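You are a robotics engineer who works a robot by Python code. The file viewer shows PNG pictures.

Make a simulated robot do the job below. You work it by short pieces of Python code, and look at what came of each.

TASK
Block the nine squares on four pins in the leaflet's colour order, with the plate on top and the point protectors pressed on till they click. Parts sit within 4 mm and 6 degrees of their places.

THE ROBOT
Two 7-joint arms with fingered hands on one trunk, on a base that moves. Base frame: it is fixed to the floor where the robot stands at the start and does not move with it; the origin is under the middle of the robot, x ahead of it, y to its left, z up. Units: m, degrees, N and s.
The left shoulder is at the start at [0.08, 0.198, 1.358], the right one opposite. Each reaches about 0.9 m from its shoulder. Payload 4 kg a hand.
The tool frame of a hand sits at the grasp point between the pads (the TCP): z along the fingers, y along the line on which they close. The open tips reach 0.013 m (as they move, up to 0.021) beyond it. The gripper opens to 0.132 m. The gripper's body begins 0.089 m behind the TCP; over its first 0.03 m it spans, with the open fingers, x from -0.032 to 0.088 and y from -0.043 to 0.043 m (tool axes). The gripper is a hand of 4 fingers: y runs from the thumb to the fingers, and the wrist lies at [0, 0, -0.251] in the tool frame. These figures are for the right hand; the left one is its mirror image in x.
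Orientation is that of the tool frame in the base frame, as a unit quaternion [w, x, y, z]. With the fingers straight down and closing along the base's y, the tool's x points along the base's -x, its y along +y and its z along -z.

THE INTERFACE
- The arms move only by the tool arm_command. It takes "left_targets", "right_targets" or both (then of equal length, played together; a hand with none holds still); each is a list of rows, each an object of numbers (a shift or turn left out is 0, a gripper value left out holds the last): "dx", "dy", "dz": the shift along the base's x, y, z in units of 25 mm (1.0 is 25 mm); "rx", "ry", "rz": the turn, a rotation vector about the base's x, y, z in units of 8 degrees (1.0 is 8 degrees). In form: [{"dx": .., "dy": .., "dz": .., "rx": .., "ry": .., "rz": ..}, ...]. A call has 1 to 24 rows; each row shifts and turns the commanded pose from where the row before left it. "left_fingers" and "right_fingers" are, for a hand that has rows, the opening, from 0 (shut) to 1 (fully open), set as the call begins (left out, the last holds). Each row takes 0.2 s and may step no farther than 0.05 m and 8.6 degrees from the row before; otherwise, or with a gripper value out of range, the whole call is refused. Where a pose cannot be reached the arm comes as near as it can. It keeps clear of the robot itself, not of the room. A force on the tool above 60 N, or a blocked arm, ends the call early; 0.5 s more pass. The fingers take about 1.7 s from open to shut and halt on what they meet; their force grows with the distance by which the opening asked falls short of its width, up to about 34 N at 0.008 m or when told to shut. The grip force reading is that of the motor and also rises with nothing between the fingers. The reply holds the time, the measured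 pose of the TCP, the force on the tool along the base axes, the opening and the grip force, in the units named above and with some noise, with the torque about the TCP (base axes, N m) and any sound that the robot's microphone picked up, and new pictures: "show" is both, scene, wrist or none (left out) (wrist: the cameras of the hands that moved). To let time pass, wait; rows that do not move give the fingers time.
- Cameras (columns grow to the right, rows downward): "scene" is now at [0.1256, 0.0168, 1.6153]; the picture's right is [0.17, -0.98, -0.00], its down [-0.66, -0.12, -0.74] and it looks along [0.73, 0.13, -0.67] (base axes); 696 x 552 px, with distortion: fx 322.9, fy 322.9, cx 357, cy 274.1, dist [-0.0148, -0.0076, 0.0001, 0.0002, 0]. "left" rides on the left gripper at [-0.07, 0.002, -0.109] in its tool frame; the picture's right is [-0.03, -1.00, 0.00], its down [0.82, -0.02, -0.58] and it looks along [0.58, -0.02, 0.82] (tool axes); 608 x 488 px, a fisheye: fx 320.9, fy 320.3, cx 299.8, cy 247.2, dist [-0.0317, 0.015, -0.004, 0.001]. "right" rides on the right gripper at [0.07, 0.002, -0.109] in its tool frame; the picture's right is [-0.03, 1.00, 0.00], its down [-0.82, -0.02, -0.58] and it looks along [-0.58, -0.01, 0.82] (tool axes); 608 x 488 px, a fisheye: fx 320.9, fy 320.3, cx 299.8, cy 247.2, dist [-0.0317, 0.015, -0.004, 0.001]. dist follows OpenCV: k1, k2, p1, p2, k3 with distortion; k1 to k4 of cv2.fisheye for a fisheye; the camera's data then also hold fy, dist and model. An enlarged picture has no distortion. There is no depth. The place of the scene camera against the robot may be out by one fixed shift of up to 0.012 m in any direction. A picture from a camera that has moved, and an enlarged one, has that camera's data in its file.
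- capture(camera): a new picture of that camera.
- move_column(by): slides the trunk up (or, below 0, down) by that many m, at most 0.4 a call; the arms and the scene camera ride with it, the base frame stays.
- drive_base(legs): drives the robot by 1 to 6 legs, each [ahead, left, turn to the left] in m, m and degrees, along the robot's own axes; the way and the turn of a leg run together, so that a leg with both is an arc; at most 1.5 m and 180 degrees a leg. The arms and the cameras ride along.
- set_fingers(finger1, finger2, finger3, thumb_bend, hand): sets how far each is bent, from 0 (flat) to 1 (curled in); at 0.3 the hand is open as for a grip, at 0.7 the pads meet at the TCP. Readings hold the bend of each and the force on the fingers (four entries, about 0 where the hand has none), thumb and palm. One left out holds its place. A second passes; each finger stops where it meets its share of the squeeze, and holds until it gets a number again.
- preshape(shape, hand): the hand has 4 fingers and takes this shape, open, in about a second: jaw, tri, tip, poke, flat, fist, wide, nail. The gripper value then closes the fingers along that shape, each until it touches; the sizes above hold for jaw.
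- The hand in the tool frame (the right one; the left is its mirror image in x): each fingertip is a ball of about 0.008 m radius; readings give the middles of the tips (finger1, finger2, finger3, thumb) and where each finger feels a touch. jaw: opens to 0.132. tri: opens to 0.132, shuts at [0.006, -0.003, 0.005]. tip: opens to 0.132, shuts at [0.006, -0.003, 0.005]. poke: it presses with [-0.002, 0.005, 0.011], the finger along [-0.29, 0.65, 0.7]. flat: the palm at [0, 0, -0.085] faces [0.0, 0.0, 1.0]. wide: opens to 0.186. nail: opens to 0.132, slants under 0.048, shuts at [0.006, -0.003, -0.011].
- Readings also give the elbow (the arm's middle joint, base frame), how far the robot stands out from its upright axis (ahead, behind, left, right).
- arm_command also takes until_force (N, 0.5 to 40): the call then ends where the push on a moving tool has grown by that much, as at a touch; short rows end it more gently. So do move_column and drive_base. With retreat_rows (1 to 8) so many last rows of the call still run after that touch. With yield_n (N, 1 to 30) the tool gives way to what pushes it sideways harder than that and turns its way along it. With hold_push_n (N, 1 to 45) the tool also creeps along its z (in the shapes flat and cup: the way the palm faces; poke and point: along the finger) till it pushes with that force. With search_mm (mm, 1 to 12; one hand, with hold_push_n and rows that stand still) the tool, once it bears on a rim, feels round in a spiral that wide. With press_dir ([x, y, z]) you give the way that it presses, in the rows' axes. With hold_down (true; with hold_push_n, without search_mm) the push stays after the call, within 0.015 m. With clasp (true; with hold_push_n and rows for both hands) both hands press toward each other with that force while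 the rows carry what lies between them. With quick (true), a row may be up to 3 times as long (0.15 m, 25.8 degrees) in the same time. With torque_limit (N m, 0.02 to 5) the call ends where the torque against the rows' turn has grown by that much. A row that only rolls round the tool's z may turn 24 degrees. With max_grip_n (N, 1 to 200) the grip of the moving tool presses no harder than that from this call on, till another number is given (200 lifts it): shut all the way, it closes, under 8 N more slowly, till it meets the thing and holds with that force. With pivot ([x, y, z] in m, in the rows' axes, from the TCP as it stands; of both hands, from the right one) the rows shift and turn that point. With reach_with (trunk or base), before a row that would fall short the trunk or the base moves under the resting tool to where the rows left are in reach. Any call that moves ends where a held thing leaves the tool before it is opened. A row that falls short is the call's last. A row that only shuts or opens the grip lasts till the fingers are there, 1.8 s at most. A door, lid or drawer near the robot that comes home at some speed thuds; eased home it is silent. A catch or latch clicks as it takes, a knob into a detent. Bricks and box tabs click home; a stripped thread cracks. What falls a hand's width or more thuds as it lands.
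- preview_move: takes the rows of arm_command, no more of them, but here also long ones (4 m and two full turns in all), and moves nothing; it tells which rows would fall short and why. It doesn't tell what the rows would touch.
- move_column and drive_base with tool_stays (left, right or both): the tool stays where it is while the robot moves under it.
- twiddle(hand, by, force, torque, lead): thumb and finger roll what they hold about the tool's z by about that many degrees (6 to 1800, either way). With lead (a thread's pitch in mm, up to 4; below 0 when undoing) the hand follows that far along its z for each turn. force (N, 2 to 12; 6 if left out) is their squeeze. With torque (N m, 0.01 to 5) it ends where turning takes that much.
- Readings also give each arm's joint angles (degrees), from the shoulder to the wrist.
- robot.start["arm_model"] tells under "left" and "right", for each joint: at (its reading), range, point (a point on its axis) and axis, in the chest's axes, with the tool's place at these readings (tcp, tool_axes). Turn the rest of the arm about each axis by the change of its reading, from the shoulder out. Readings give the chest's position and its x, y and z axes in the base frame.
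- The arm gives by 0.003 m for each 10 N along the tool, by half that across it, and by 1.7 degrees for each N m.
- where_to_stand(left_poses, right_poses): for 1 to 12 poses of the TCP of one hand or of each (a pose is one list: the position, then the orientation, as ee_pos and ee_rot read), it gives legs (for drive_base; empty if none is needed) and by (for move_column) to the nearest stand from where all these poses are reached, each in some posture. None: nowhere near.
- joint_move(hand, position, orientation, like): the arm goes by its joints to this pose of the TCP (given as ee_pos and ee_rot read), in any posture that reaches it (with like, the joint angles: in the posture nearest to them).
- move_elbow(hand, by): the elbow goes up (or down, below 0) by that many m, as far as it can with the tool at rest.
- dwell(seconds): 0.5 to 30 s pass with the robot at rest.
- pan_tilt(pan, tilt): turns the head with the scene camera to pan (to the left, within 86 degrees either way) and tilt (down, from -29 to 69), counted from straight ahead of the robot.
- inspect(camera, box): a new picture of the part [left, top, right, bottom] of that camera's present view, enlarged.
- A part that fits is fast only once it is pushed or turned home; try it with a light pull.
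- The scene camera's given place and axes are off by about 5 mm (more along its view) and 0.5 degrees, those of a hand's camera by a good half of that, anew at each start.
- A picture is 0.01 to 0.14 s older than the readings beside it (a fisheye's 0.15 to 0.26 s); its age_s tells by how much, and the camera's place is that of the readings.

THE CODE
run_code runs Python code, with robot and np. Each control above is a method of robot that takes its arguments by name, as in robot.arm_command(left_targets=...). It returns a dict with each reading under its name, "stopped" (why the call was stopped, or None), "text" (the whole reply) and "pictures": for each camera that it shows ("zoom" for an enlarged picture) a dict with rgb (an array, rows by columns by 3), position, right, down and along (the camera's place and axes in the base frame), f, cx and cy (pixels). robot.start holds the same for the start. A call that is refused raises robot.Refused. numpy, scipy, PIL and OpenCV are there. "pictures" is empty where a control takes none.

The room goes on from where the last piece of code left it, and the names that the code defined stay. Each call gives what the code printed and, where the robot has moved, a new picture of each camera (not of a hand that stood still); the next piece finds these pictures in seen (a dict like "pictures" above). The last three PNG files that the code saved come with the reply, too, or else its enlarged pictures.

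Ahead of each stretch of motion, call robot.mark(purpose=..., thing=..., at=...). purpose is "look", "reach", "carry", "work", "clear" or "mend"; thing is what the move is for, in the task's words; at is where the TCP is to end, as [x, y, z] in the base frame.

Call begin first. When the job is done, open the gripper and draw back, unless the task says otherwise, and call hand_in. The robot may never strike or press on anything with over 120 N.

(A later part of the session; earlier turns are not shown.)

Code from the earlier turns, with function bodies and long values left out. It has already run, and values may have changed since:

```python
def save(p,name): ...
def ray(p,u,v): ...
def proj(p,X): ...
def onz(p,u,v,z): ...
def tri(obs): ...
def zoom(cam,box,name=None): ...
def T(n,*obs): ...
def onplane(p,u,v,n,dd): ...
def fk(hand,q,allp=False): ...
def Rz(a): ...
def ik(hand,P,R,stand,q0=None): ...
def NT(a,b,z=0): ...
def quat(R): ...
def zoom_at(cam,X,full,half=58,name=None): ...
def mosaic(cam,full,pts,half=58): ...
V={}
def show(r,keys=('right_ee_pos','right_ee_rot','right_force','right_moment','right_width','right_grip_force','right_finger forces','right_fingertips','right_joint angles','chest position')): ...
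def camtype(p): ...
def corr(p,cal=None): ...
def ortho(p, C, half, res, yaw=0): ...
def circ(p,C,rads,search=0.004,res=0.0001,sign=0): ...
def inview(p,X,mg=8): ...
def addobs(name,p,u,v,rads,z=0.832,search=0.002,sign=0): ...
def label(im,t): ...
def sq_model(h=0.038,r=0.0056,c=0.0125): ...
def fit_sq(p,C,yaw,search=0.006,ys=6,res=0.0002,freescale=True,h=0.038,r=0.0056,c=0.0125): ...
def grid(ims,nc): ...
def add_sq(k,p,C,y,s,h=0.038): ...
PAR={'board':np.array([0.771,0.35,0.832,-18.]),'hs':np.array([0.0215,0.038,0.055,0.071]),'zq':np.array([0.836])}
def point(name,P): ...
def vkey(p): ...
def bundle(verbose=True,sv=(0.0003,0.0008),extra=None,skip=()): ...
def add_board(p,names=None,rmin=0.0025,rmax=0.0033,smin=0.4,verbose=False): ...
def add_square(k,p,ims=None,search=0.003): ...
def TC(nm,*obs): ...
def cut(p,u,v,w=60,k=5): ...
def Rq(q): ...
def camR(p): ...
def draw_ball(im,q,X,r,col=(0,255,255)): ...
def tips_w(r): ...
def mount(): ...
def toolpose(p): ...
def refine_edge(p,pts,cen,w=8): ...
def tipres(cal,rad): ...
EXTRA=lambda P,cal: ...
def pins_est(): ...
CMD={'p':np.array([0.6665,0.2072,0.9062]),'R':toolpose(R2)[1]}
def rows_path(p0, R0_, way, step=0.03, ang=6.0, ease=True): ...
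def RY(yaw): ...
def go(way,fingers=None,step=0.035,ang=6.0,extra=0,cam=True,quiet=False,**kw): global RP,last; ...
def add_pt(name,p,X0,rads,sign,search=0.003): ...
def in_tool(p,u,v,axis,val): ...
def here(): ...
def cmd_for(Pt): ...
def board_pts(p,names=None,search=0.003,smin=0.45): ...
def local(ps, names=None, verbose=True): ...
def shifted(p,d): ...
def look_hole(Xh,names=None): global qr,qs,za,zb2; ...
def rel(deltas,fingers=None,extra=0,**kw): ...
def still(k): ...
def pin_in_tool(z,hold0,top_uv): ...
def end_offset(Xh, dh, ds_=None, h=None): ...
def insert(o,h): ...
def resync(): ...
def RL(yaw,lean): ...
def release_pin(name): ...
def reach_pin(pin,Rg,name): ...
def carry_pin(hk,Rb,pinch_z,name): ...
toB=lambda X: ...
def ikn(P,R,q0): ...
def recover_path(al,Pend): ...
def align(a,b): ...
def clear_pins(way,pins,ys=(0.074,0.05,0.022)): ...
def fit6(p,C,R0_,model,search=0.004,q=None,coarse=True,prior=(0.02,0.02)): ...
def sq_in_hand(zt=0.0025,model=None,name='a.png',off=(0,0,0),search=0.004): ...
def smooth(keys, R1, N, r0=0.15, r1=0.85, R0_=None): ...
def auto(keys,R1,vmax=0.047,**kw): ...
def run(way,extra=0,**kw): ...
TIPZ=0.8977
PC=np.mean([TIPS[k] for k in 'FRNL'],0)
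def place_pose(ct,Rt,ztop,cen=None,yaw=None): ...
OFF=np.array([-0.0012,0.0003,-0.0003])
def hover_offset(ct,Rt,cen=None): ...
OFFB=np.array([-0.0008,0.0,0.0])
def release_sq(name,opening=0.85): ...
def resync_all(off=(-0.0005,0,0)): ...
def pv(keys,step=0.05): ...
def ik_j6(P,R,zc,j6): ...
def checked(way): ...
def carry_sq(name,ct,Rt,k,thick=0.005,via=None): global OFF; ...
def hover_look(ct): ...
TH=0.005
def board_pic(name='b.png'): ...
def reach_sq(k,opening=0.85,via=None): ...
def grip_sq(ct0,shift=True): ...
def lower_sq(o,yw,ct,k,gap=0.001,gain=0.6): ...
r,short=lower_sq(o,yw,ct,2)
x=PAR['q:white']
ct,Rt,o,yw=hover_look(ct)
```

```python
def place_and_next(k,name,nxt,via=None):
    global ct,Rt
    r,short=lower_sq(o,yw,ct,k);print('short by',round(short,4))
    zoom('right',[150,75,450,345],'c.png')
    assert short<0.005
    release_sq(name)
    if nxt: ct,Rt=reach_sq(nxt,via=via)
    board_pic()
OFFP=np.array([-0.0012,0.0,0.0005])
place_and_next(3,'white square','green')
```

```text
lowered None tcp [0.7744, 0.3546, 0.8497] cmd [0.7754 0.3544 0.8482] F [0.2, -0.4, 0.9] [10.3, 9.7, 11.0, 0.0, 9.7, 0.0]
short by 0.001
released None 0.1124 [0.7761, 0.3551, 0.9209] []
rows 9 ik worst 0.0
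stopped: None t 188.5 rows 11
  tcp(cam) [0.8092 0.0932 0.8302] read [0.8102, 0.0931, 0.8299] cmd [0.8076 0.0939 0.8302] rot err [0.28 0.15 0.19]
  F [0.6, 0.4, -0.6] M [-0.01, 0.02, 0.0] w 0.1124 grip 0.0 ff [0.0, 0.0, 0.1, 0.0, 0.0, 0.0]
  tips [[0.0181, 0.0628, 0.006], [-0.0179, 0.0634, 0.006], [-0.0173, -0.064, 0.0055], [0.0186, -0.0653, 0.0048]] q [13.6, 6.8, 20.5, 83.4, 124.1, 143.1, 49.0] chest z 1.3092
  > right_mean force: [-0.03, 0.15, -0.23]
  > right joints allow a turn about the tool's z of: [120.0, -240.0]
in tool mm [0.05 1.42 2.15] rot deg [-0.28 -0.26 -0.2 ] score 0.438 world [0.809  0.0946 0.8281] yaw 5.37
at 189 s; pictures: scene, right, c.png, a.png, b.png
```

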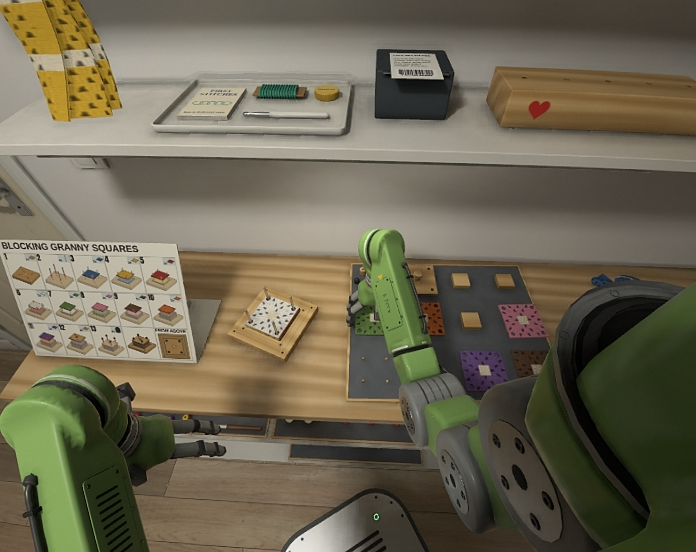

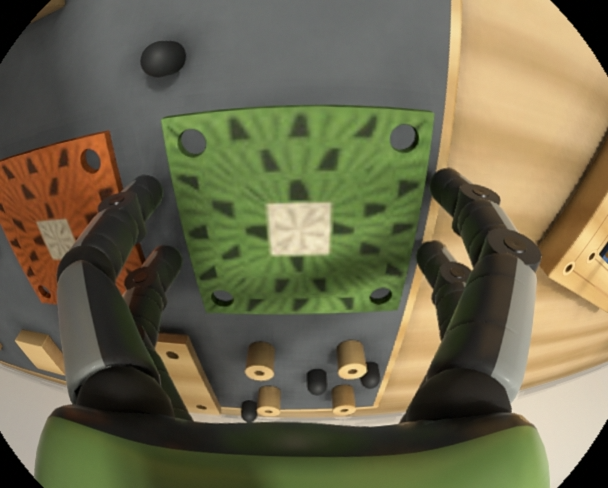

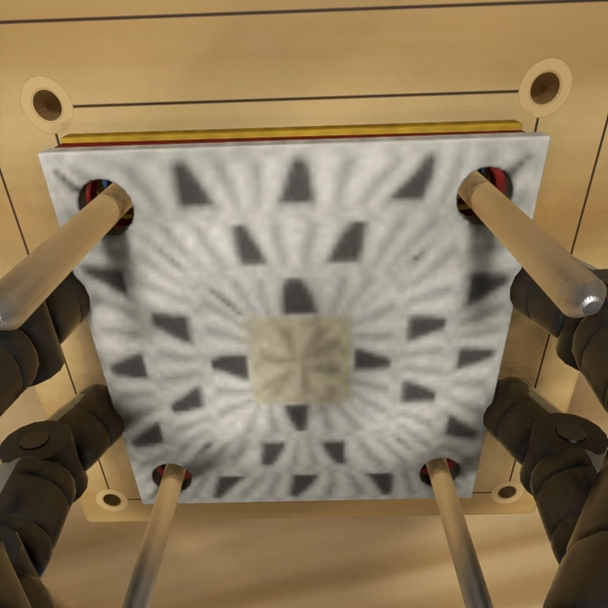

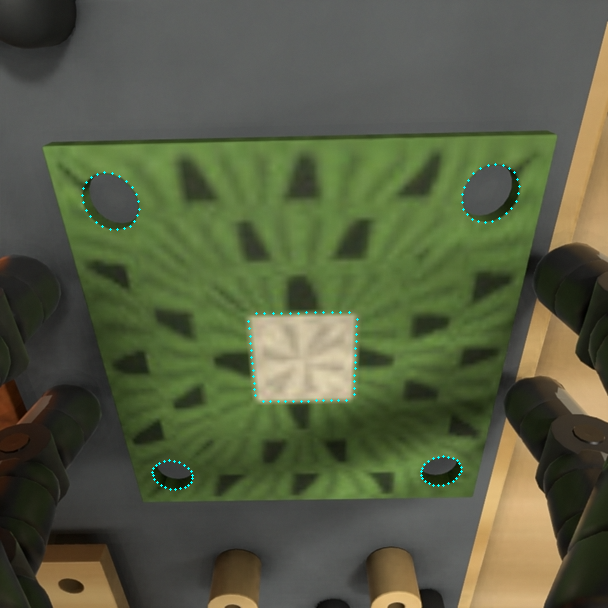

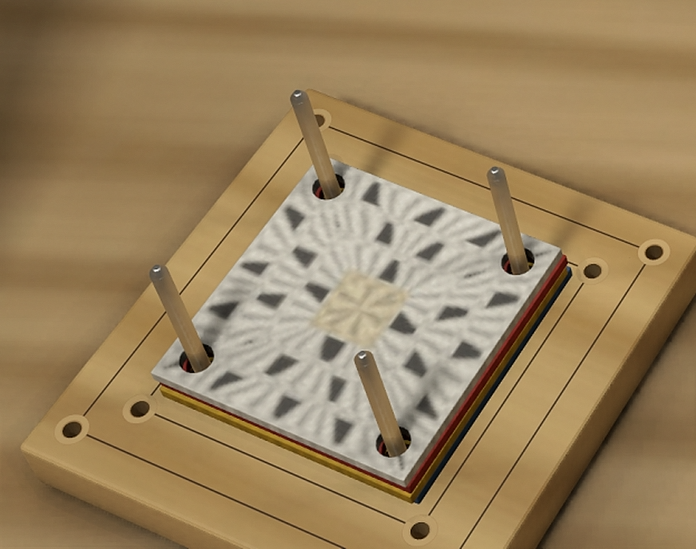

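```python
V['r12']={'cap':zoom('right',[110,10,220,110]),'caps':zoom('right',[225,325,400,430])}
ct,Rt=grip_sq(ct,shift=False)
r=carry_sq('green square',ct,Rt,4)
ct,Rt,o,yw=hover_look(ct)
```

```text
grip None 0.0957 [10.3, 10.4, 11.2, 0.0, 9.6, 0.0] [[0.0175, 0.0511, 0.0054], [-0.0177, 0.0498, 0.0061], [-0.0182, -0.0499, 0.0061], [0.0191, -0.0496, 0.0062]]
in tool mm [0.89 0.8  2.1 ] rot deg [-0.05 -0.64  0.36] score 0.434 world [0.8081 0.0939 0.828 ] yaw 5.94
rows 10 ik worst 0.0
stopped: None t 194.2 rows 13
  tcp(cam) [0.7767 0.3517 0.9091] read [0.7752, 0.3532, 0.9087] cmd [0.7761 0.3538 0.9088] rot err [ 0.28 -0.28  0.28]
  F [-0.6, 0.5, -0.7] M [0.03, 0.01, -0.04] w 0.0954 grip 12.1 ff [10.3, 10.4, 11.1, 0.1, 9.8, 0.0]
  tips [[0.0182, 0.0552, 0.0058], [-0.0184, 0.0564, 0.0067], [-0.0181, -0.055, 0.0053], [0.0193, -0.055, 0.0062]] q [-13.9, 40.5, 3.4, 67.3, 123.7, 143.5, 99.7] chest z 1.3077
  > right_mean force: [-0.2, -0.09, -0.02]
  > right_touch: [[0.0174, 0.0497, 0.0061], [-0.0173, 0.0495, 0.0055], [-0.0177, -0.0498, 0.0061], [0.0194, -0.0504, 0.0061]]
  > right joints allow a turn about the tool's z of: [70.0, -280.0]
in tool mm [0.68 0.47 2.13] rot deg [ 0.05 -0.57  0.29] score 0.423 world [0.7762 0.3523 0.907 ] yaw -17.64
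local ['N2', 'N3', 'L2', 'L3'] [-0.17  0.85 -0.74] rms 0.04 r 3.04
square-pins mm [-0.2  -1.69  8.76] yaw err 0.2
at 194 s; pictures: scene, right, c.png, a.png, b.png
```

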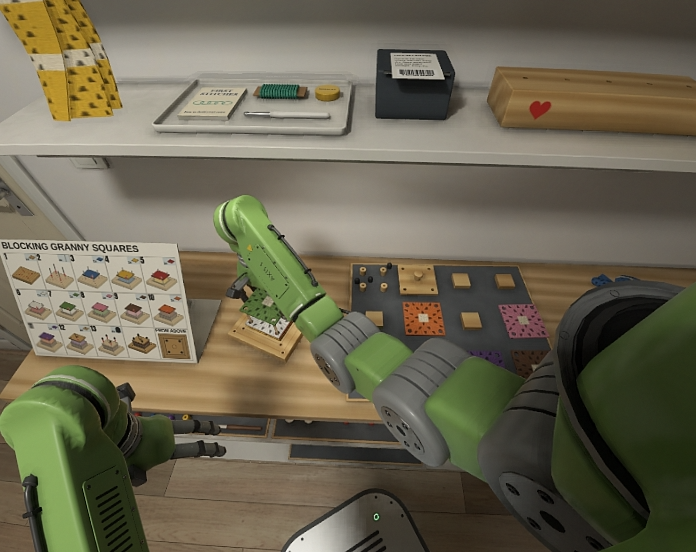

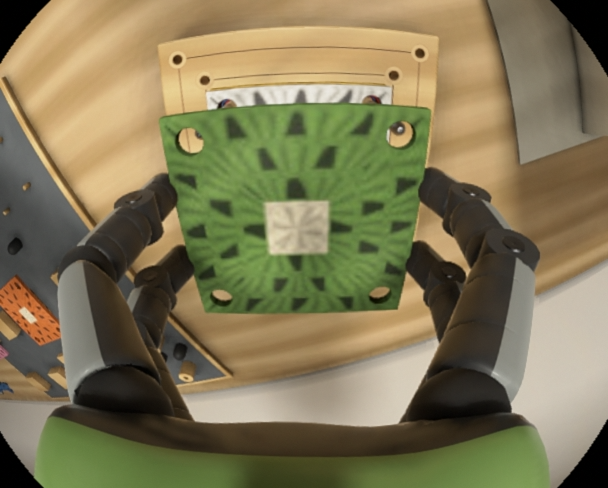

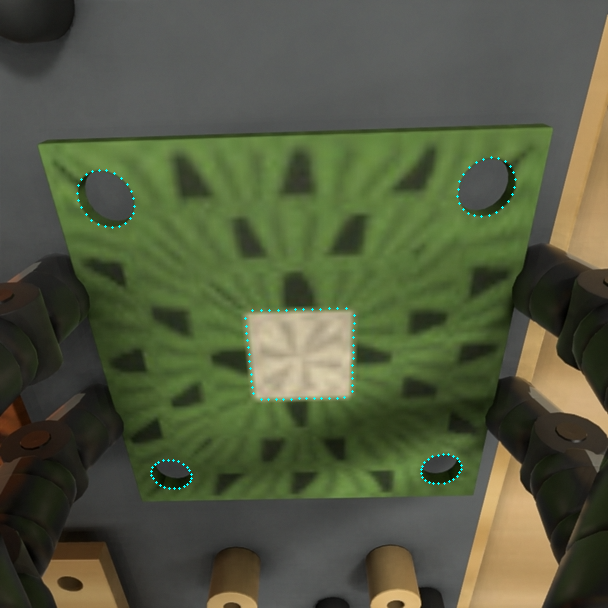

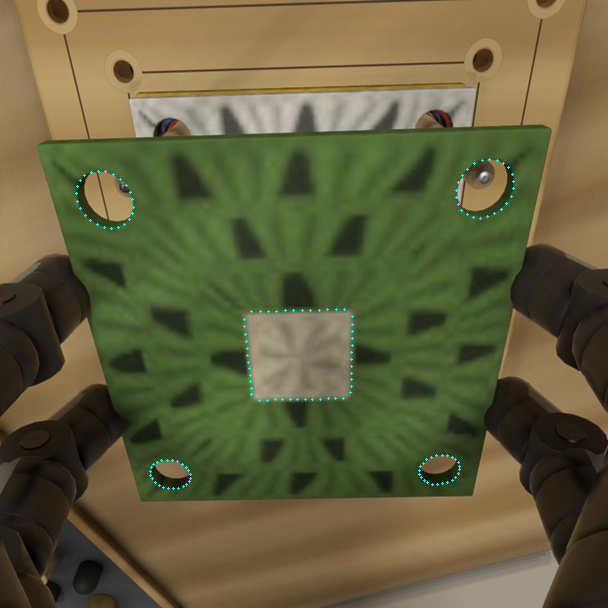

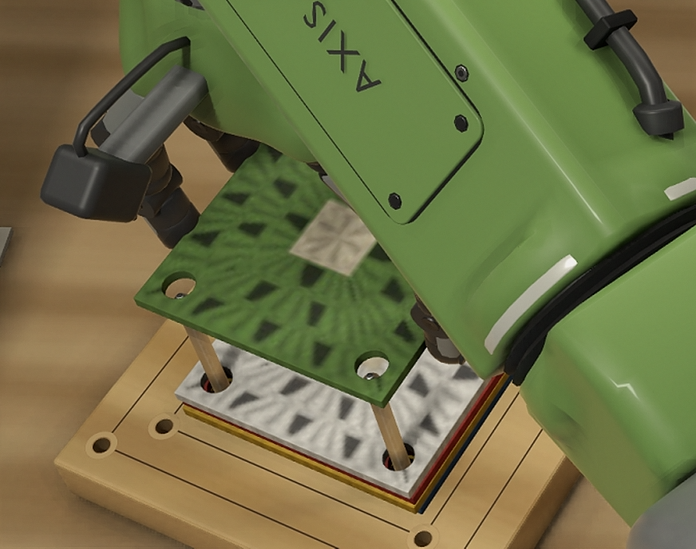

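```python
place_and_next(4,'green square','pink')
```

```text
lowered None tcp [0.7755, 0.3543, 0.8541] cmd [0.7762 0.3548 0.8538] F [-0.7, -0.6, 1.2] [10.1, 10.3, 11.1, 0.0, 9.9, 0.0]
short by 0.0006
released None 0.1125 [0.7748, 0.3544, 0.9187] []
rows 21 ik worst 0.0
stopped: None t 205.0 rows 23
  tcp(cam) [ 0.8439 -0.2927  0.83  ] read [0.843, -0.293, 0.8301] cmd [ 0.8426 -0.2921  0.8302] rot err [ 0.38 -0.04  0.16]
  F [-0.2, 0.7, 1.0] M [0.01, 0.0, 0.03] w 0.1125 grip 0.1 ff [0.0, 0.0, 0.0, 0.0, 0.0, 0.0]
  tips [[0.0183, 0.0636, 0.006], [-0.0183, 0.0639, 0.0056], [-0.0188, -0.0639, 0.006], [0.0187, -0.0641, 0.0061]] q [62.8, 12.7, 34.7, 54.0, 135.5, 126.9, 8.6] chest z 1.3082
  > right_mean force: [-0.06, 0.1, -0.06]
  > right joints allow a turn about the tool's z of: [160.0, -190.0]
in tool mm [-0.24  0.86  2.15] rot deg [-0.26  0.11 -0.05] score 0.364 world [ 0.8441 -0.2918  0.8279] yaw 8.0
at 205 s; pictures: scene, right, c.png, a.png, b.png
```

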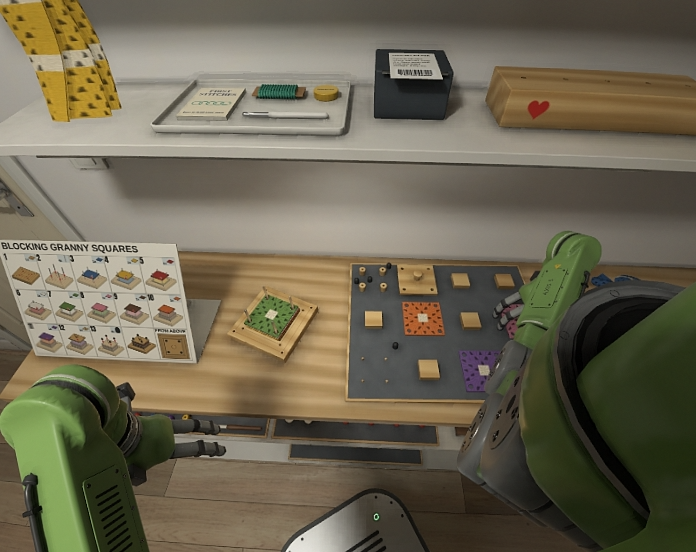

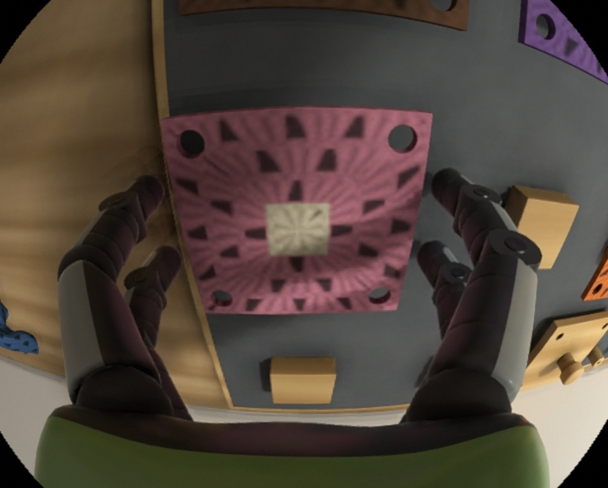

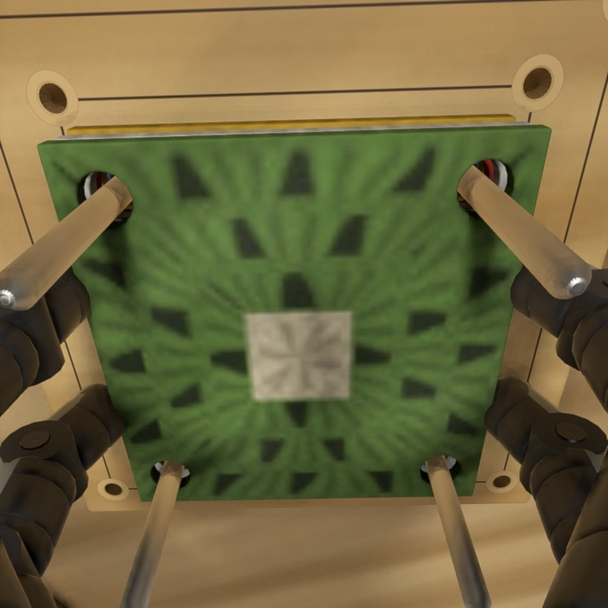

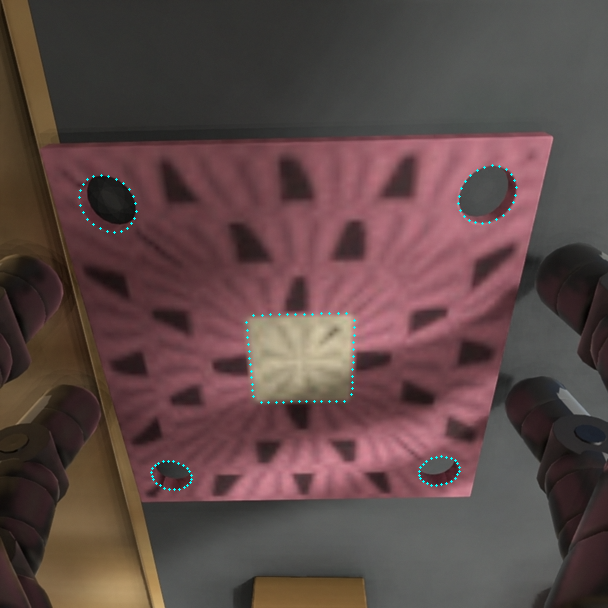

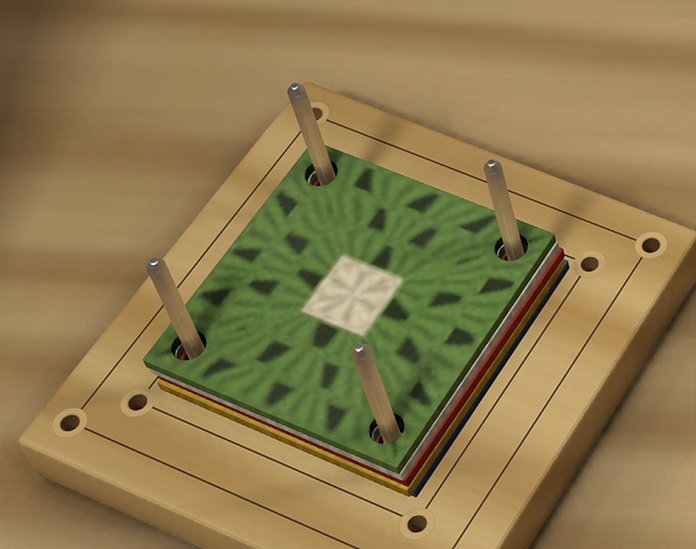

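```python
ct,Rt=grip_sq(ct,shift=False)
r=carry_sq('pink square',ct,Rt,5)
ct,Rt,o,yw=hover_look(ct)
```

```text
grip None 0.0965 [9.9, 9.9, 10.2, 0.1, 9.6, 0.1] [[0.0182, 0.0502, 0.0059], [-0.018, 0.0498, 0.0054], [-0.0187, -0.0498, 0.0048], [0.0188, -0.0495, 0.0061]]
in tool mm [-0.7   0.32  1.87] rot deg [-0.13  0.03  0.48] score 0.365 world [ 0.8442 -0.2906  0.8285] yaw 8.54
rows 21 ik worst 0.0
stopped: None t 212.3 rows 24
  tcp(cam) [0.7764 0.3554 0.9088] read [0.7758, 0.3568, 0.9101] cmd [0.7747 0.3548 0.9086] rot err [0.21 0.03 0.19]
  F [-0.3, -0.6, 0.1] M [-0.01, -0.01, -0.03] w 0.0954 grip 11.7 ff [9.8, 9.9, 10.4, 0.0, 9.6, 0.1]
  tips [[0.0181, 0.055, 0.0058], [-0.0177, 0.0553, 0.0059], [-0.018, -0.0557, 0.0055], [0.0192, -0.0559, 0.0057]] q [-14.2, 38.7, 8.6, 63.2, 124.6, 142.2, 101.2] chest z 1.3089
  > right_mean force: [0.0, -0.05, -0.16]
  > right_touch: [[0.0177, 0.0492, 0.0064], [-0.0176, 0.0492, 0.0063], [-0.0181, -0.0498, 0.0049], [0.0195, -0.0501, 0.0063]]
  > right joints allow a turn about the tool's z of: [70.0, -290.0]
in tool mm [-1.05 -0.09  2.05] rot deg [-0.15 -0.28  0.38] score 0.357 world [0.7774 0.355  0.9067] yaw -17.75
local ['N2', 'N3', 'L2', 'L3'] [-1.75  1.21  0.9 ] rms 0.025 r 3.01
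square-pins mm [-0.65  1.31 10.15] yaw err 0.09
at 212 s; pictures: scene, right, c.png, a.png, b.png
```

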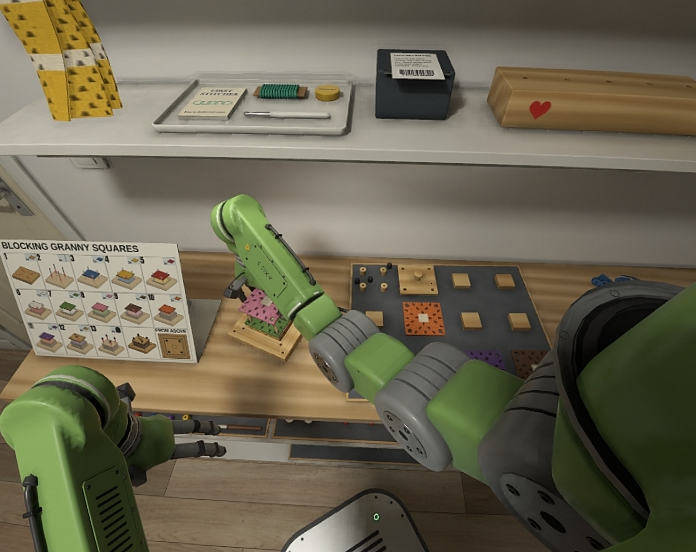

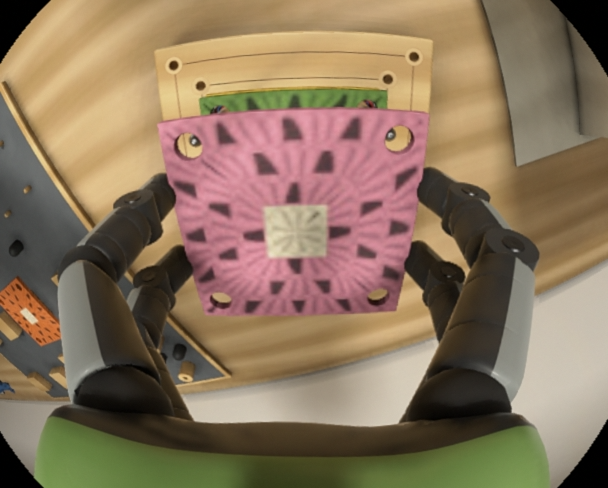

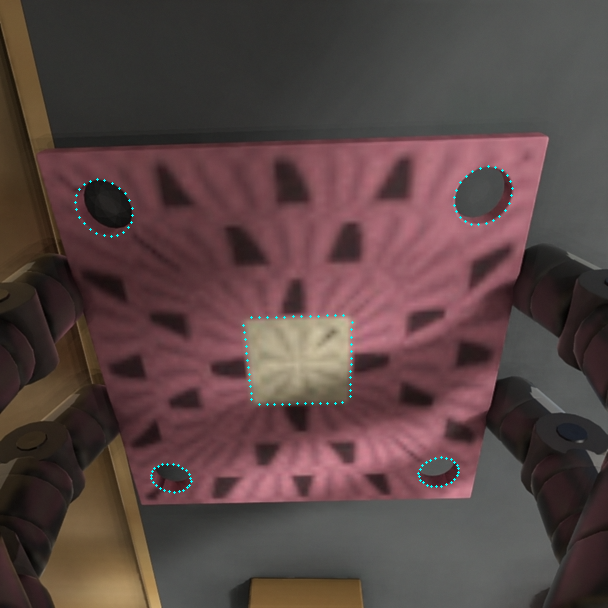

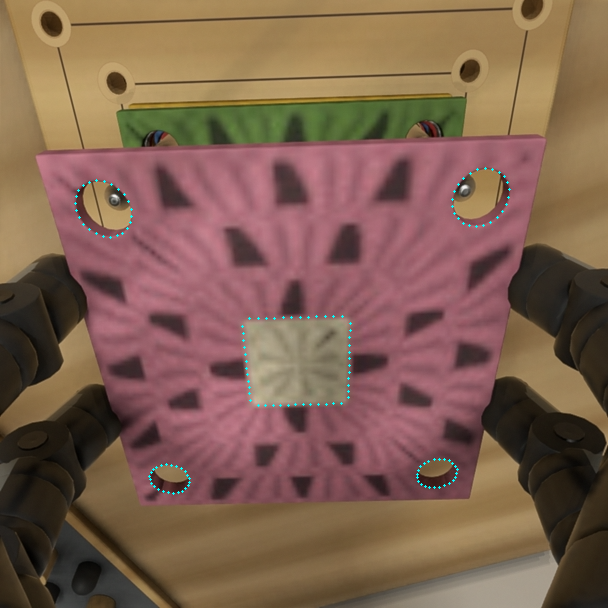

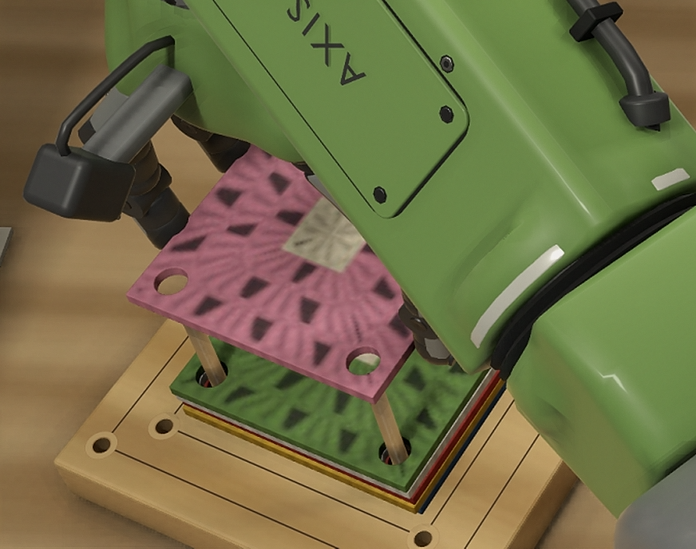

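```python
def first_ok(cands,R1,**kw):
    err=None
    for keys in cands:
        way,w=auto(keys,R1,**kw)
        try: return checked(way)
        except RuntimeError as e_: err=e_;print('no:',str(e_)[:120])
    raise err
def reach_sq(k,opening=0.85,via=None):
    x=PAR['q:'+k];Pg=np.array([x[0],x[1],PAR['zq'][0]+0.0022]);pc=Pg+OFFP;Rg=RY(x[2])
    robot.mark(purpose='reach',thing=k+' square',at=list(map(float,Pg)))
    p0=CMD['p'].copy();u=(pc-p0)*[1,1,0];L=np.linalg.norm(u);u/=L;xy=lambda P,z:np.array([P[0],P[1],z]);ex=np.array([1.,0,0])
    c=[[xy(p0+u*0.13+ex*b_*0.6,0.919),xy((p0+pc)/2+u*0.06+ex*b_,0.90),xy(pc-u*0.045+ex*b_*0.4,0.872),pc+[0,0,0.022],pc] for b_ in ((0.0,0.04,0.07) if x[0]>0.75 else (0.04,0.07))]
    r=run(first_ok(c,Rg,r1=0.8),extra=2,fingers=opening)
    return sq_in_hand()
def carry_sq(name,ct,Rt,k,thick=0.005,near=False):
    global OFF
    OFF=OFFB
    pb,Rb=place_pose(ct,Rt,TIPZ+0.004+thick)
    robot.mark(purpose='carry',thing=name,at=[float(pb[0]),float(pb[1]),float(max(0.84,0.8253+0.005*(k+1)+ct[2]))])
    p0=CMD['p'].copy();u=(pb-p0)*[1,1,0];L=np.linalg.norm(u);u/=L;ex=np.array([1.,0,0])
    zc=pb[2]+0.013;xy=lambda P,z:np.array([P[0],P[1],z])
    c=[[p0+[0,0,0.016],xy(p0+u*0.04+ex*b_*0.45,p0[2]+0.042),xy((p0+pb)/2-u*0.06+ex*b_,zc-0.02),xy(pb-u*0.15+ex*b_*0.6,zc),xy(pb-u*0.02,zc),pb] for b_ in ((0.04,0.07) if near else (0.0,0.04))]
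    return run(first_ok(c,Rb),extra=3)
o[1]+=0.0005
place_and_next(5,'pink square','brown')
```

```text
lowered None tcp [0.7751, 0.3543, 0.8584] cmd [0.7751 0.3537 0.8572] F [0.9, 1.6, 2.5] [10.5, 10.7, 10.0, 0.0, 9.3, 0.0]
short by 0.0003
released None 0.1136 [0.7753, 0.3547, 0.9205] []
rows 21 ik worst 0.0
stopped: None t 222.9 rows 23
  tcp(cam) [ 0.707  -0.2964  0.8322] read [0.7073, -0.296, 0.8311] cmd [ 0.7064 -0.2971  0.8302] rot err [ 0.21  0.13 -0.03]
  F [0.5, -0.1, 0.5] M [0.0, 0.02, 0.0] w 0.1136 grip 0.1 ff [0.0, 0.0, 0.0, 0.1, 0.0, 0.0]
  tips [[0.0186, 0.0643, 0.0065], [-0.0183, 0.064, 0.0062], [-0.0185, -0.064, 0.0063], [0.0192, -0.0654, 0.0066]] q [72.9, -17.1, 52.6, 70.8, 129.7, 135.4, -4.5] chest z 1.308
  > right_mean force: [-0.1, -0.02, -0.01]
  > right joints allow a turn about the tool's z of: [180.0, -180.0]
in tool mm [-0.16  0.73  2.58] rot deg [-0.22  0.04  0.12] score 0.387 world [ 0.7071 -0.2957  0.8296] yaw 5.51
at 223 s; pictures: scene, right, c.png, a.png, b.png
```

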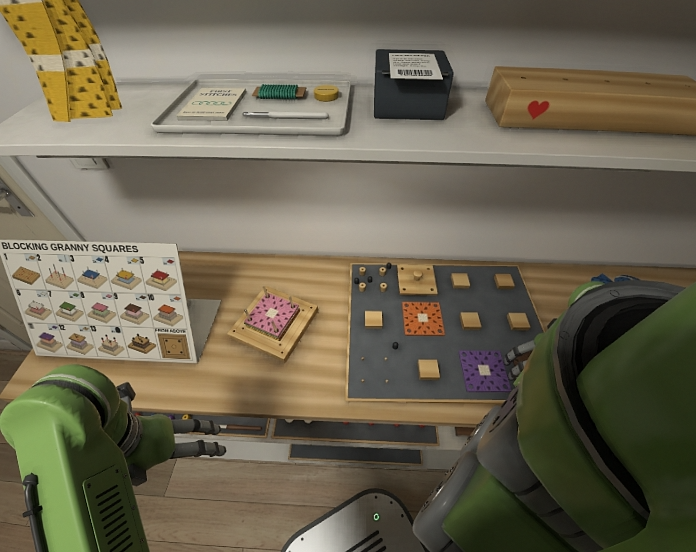

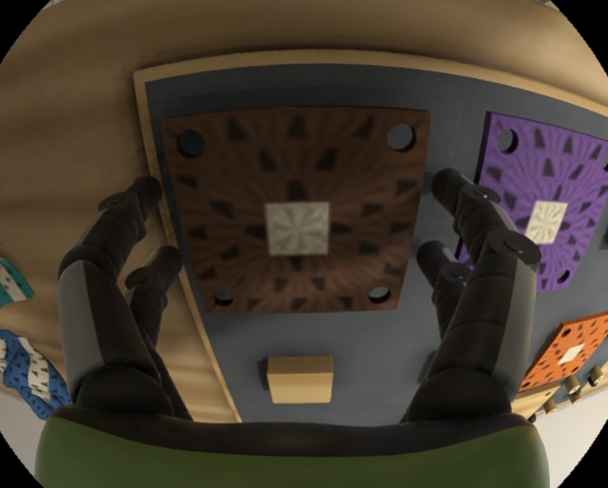

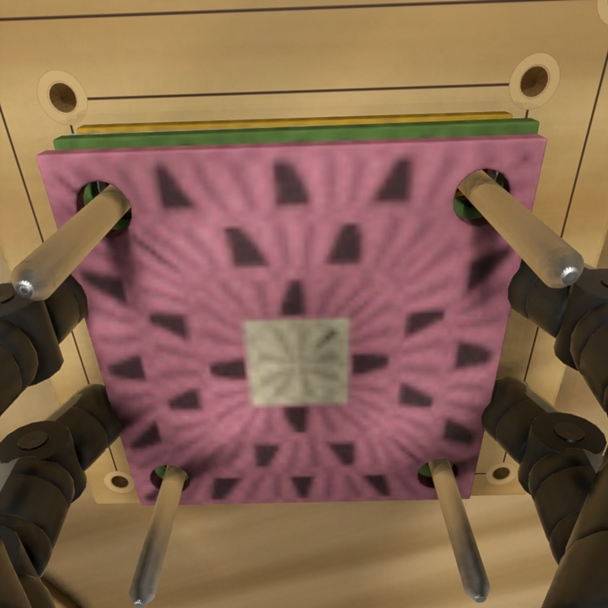

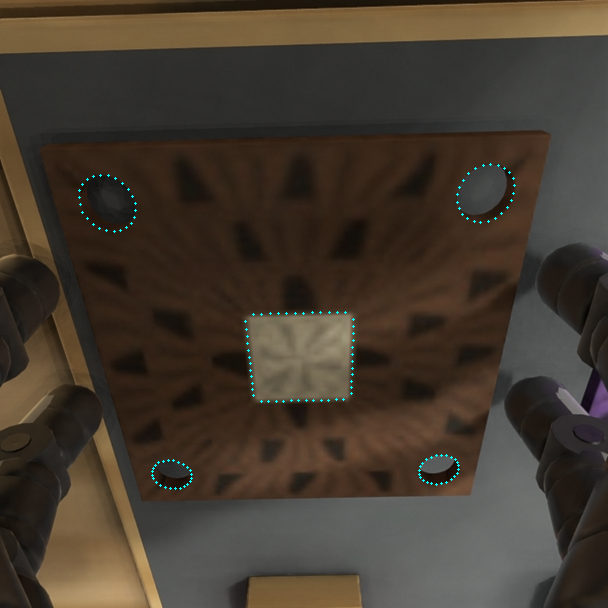

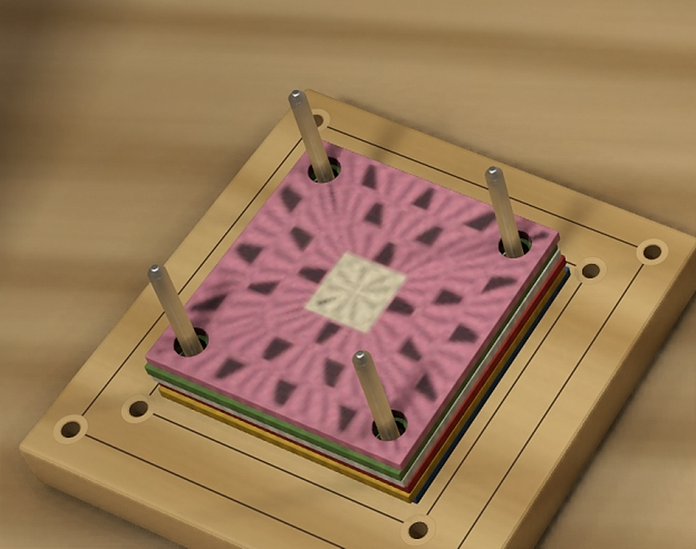

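```python
ct,Rt=grip_sq(ct,shift=False)
r=carry_sq('brown square',ct,Rt,6,near=True)
ct,Rt,o,yw=hover_look(ct)
```

```text
grip None 0.0952 [9.8, 10.2, 10.8, 0.0, 8.9, 0.1] [[0.0173, 0.0487, 0.0048], [-0.018, 0.0494, 0.0047], [-0.0178, -0.0501, 0.0048], [0.0196, -0.0512, 0.0059]]
in tool mm [0.91 0.17 2.82] rot deg [-0.05 -0.3   0.84] score 0.39 world [ 0.7061 -0.2964  0.8294] yaw 6.22
rows 21 ik worst 0.0
stopped: None t 230.0 rows 24
  tcp(cam) [0.7774 0.3542 0.9106] read [0.7781, 0.3551, 0.909] cmd [0.7763 0.3544 0.9095] rot err [0.03 0.02 0.38]
  F [0.1, 0.9, -0.2] M [-0.01, -0.02, 0.02] w 0.0944 grip 11.6 ff [9.7, 10.2, 11.1, 0.0, 8.9, 0.0]
  tips [[0.0178, 0.0557, 0.0055], [-0.017, 0.0548, 0.0055], [-0.0178, -0.0551, 0.0058], [0.0184, -0.0561, 0.0071]] q [-14.0, 38.8, 8.8, 62.1, 125.5, 141.0, 102.0] chest z 1.3128
  > right_mean force: [-0.18, -0.19, -0.1]
  > right_touch: [[0.0181, 0.0493, 0.0046], [-0.019, 0.0503, 0.005], [-0.0177, -0.05, 0.0052], [0.0185, -0.0507, 0.0063]]
  > right joints allow a turn about the tool's z of: [70.0, -290.0]
in tool mm [ 0.53 -0.23  3.01] rot deg [ 0.1  -0.58  0.79] score 0.455 world [0.7768 0.3541 0.9076] yaw -17.51
local ['N2', 'N3', 'L2', 'L3'] [ 0.76  1.99 -0.95] rms 0.017 r 3.04
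square-pins mm [1.33 1.22 9.13] yaw err 0.33
at 230 s; pictures: scene, right, c.png, a.png, b.png
```

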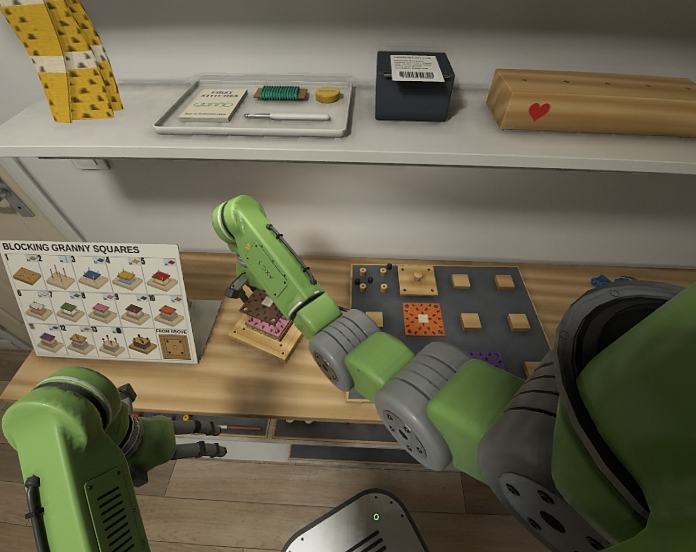

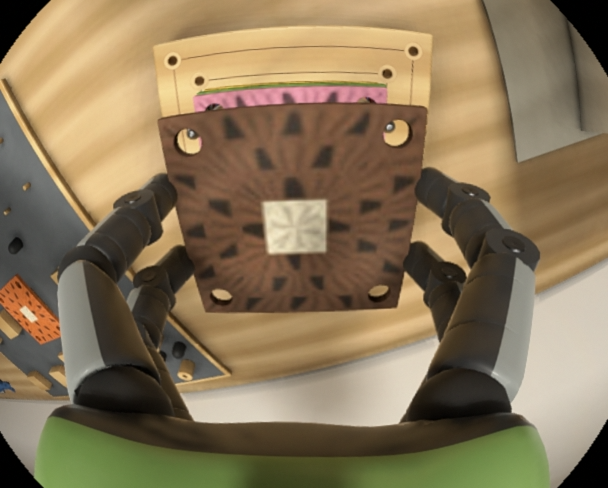

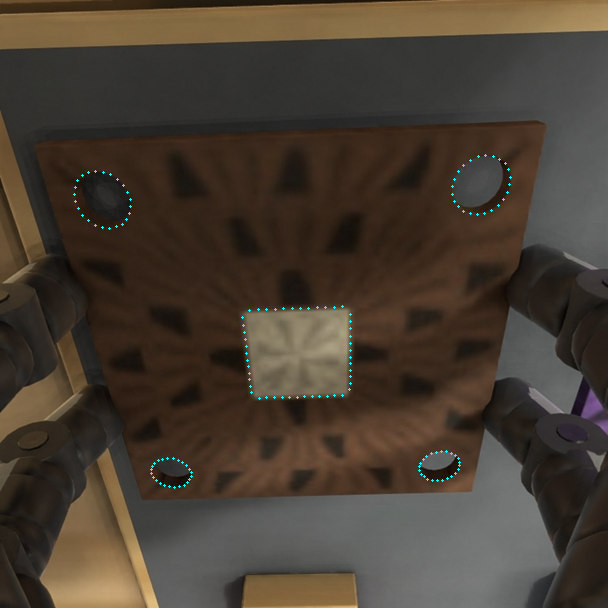

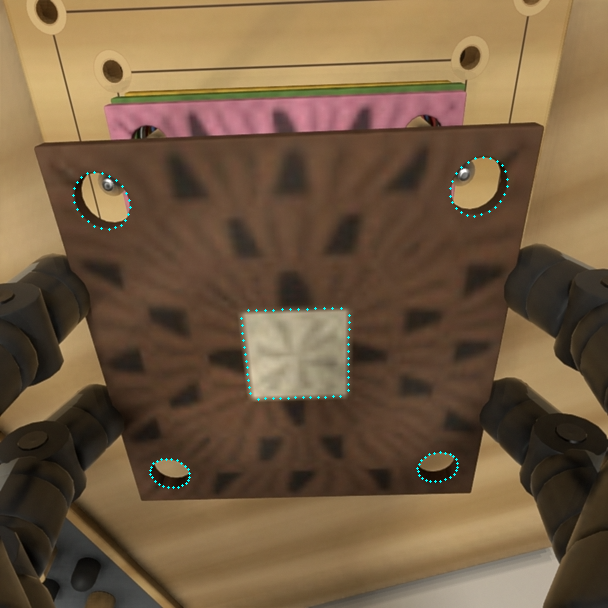

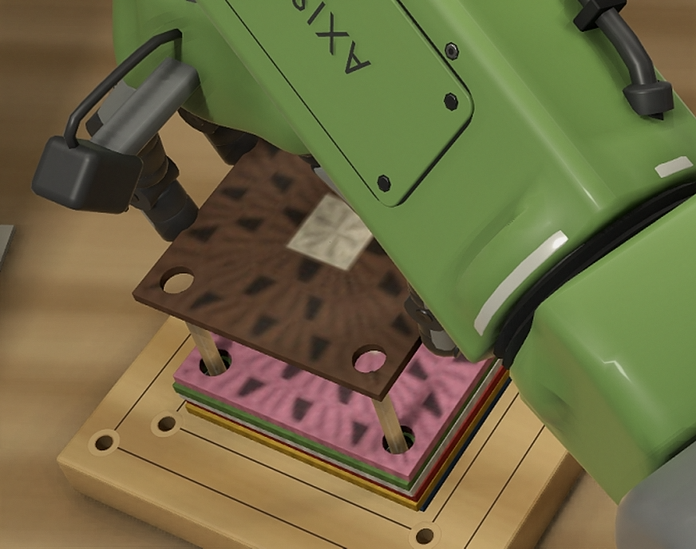

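```python
o[:2]*=1.3
place_and_next(6,'brown square','orange')
```

```text
lowered None tcp [0.7768, 0.3545, 0.8645] cmd [0.7752 0.3535 0.8642] F [-0.1, 0.1, 1.0] [9.8, 10.3, 11.0, 0.1, 8.7, 0.0]
short by -0.0001
released None 0.1121 [0.7768, 0.3543, 0.9207] []
rows 13 ik worst 0.0
stopped: None t 238.8 rows 15
  tcp(cam) [ 0.8213 -0.0329  0.8298] read [0.821, -0.0327, 0.8299] cmd [ 0.821  -0.0318  0.8302] rot err [ 0.17 -0.1   0.04]
  F [0.9, 0.3, 0.5] M [0.02, 0.0, 0.02] w 0.1121 grip 0.1 ff [0.1, 0.0, 0.0, 0.0, 0.1, 0.0]
  tips [[0.0181, 0.0643, 0.0067], [-0.0181, 0.0626, 0.0049], [-0.0185, -0.063, 0.0059], [0.0187, -0.0641, 0.0063]] q [30.7, -1.7, 31.9, 78.8, 126.4, 140.0, 34.5] chest z 1.3111
  > right_mean force: [-0.07, -0.04, 0.13]
  > right joints allow a turn about the tool's z of: [140.0, -220.0]
in tool mm [0.47 1.25 3.1 ] rot deg [-0.18 -0.05 -0.03] score 0.449 world [ 0.8208 -0.0317  0.8267] yaw 5.42
at 239 s; pictures: scene, right, c.png, a.png, b.png
```

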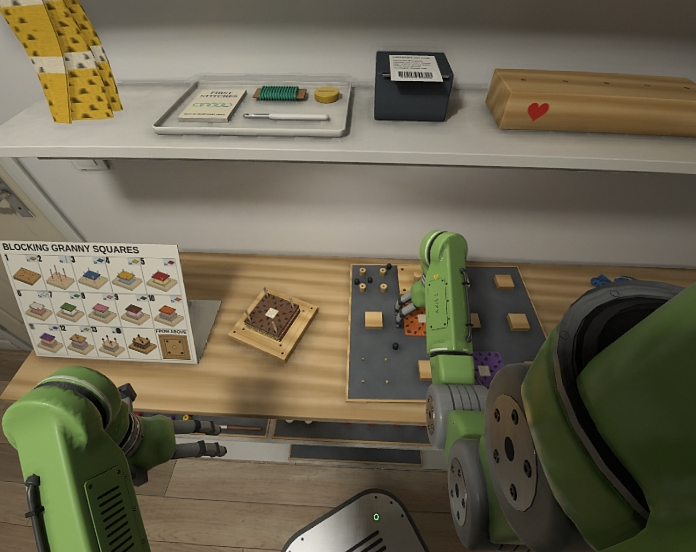

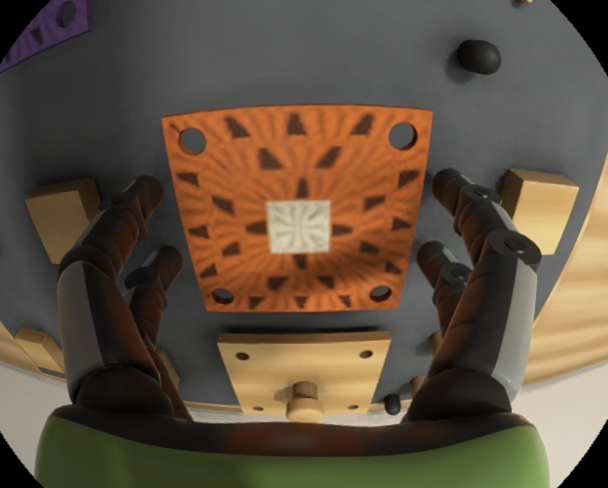

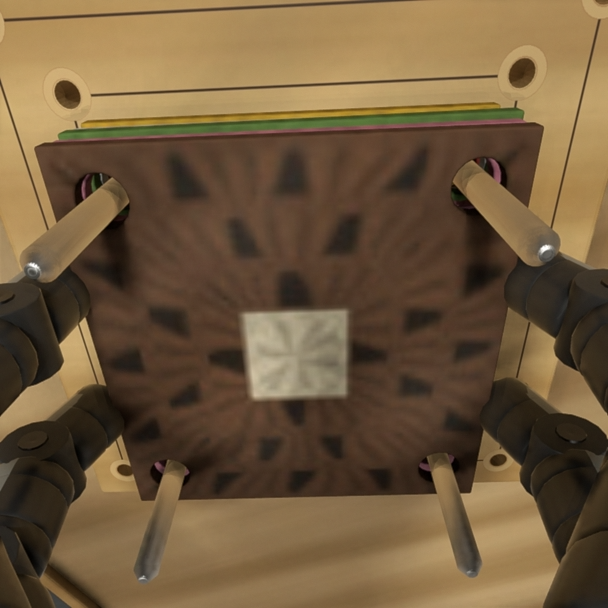

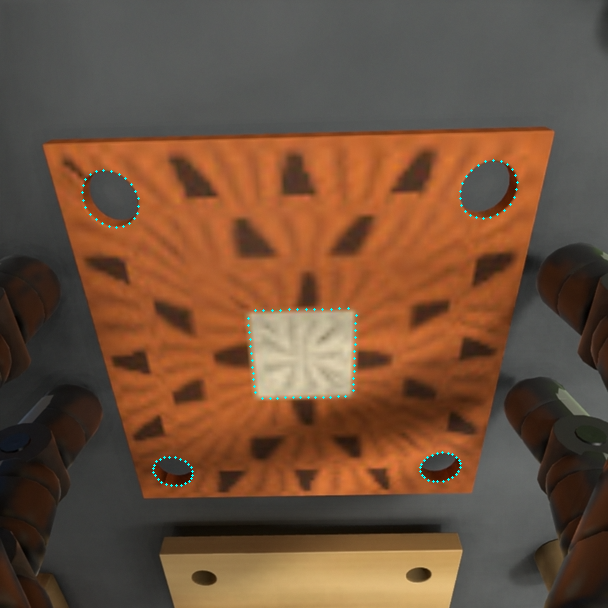

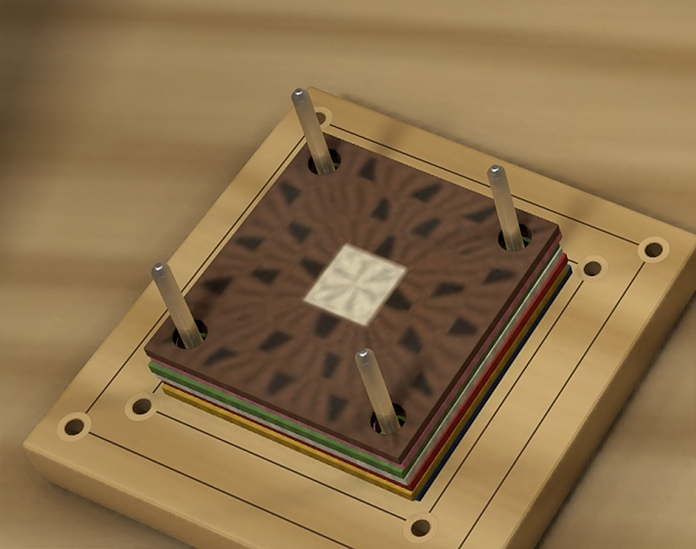

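```python
V['r13']={'plate':zoom('right',[205,315,415,430]),'cap':zoom('right',[435,15,525,100])}
ct,Rt=grip_sq(ct,shift=False)
r=carry_sq('orange square',ct,Rt,7)
ct,Rt,o,yw=hover_look(ct)
save(V['r13']['plate'],'c.png')
```

```text
grip None 0.0969 [9.6, 9.8, 10.4, 0.0, 8.8, 0.0] [[0.0182, 0.0492, 0.0064], [-0.0178, 0.0494, 0.0058], [-0.0181, -0.051, 0.0059], [0.0195, -0.051, 0.0056]]
in tool mm [-0.53  0.01  2.31] rot deg [ 0.01 -0.14 -0.08] score 0.446 world [ 0.8219 -0.0328  0.8276] yaw 5.37
rows 13 ik worst 0.0
stopped: None t 244.3 rows 16
  tcp(cam) [0.7768 0.3556 0.9096] read [0.7763, 0.3561, 0.9095] cmd [0.7749 0.355  0.909 ] rot err [ 0.19 -0.26  0.2 ]
  F [0.0, 0.3, -0.2] M [0.0, -0.02, 0.03] w 0.0951 grip 11.2 ff [10.0, 10.1, 10.7, 0.1, 9.7, 0.1]
  tips [[0.0179, 0.0554, 0.0054], [-0.0182, 0.0554, 0.0059], [-0.0178, -0.0565, 0.0064], [0.0195, -0.0563, 0.0054]] q [-14.3, 40.2, 4.8, 65.3, 124.7, 141.8, 101.0] chest z 1.3106
  > right_mean force: [0.14, -0.02, -0.21]
  > right_touch: [[0.0186, 0.0492, 0.0052], [-0.0176, 0.0495, 0.0064], [-0.0183, -0.0511, 0.0054], [0.0192, -0.0503, 0.006]]
  > right joints allow a turn about the tool's z of: [70.0, -290.0]
in tool mm [-0.8  -0.44  2.36] rot deg [-0.   -0.07 -0.04] score 0.419 world [0.7774 0.355  0.9073] yaw -17.6
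local ['N2', 'N3', 'L2', 'L3'] [-1.76  1.43 -0.26] rms 0.068 r 3.03
square-pins mm [-0.59  1.54  9.53] yaw err 0.24
at 244 s; pictures: scene, right, a.png, b.png, c.png
```

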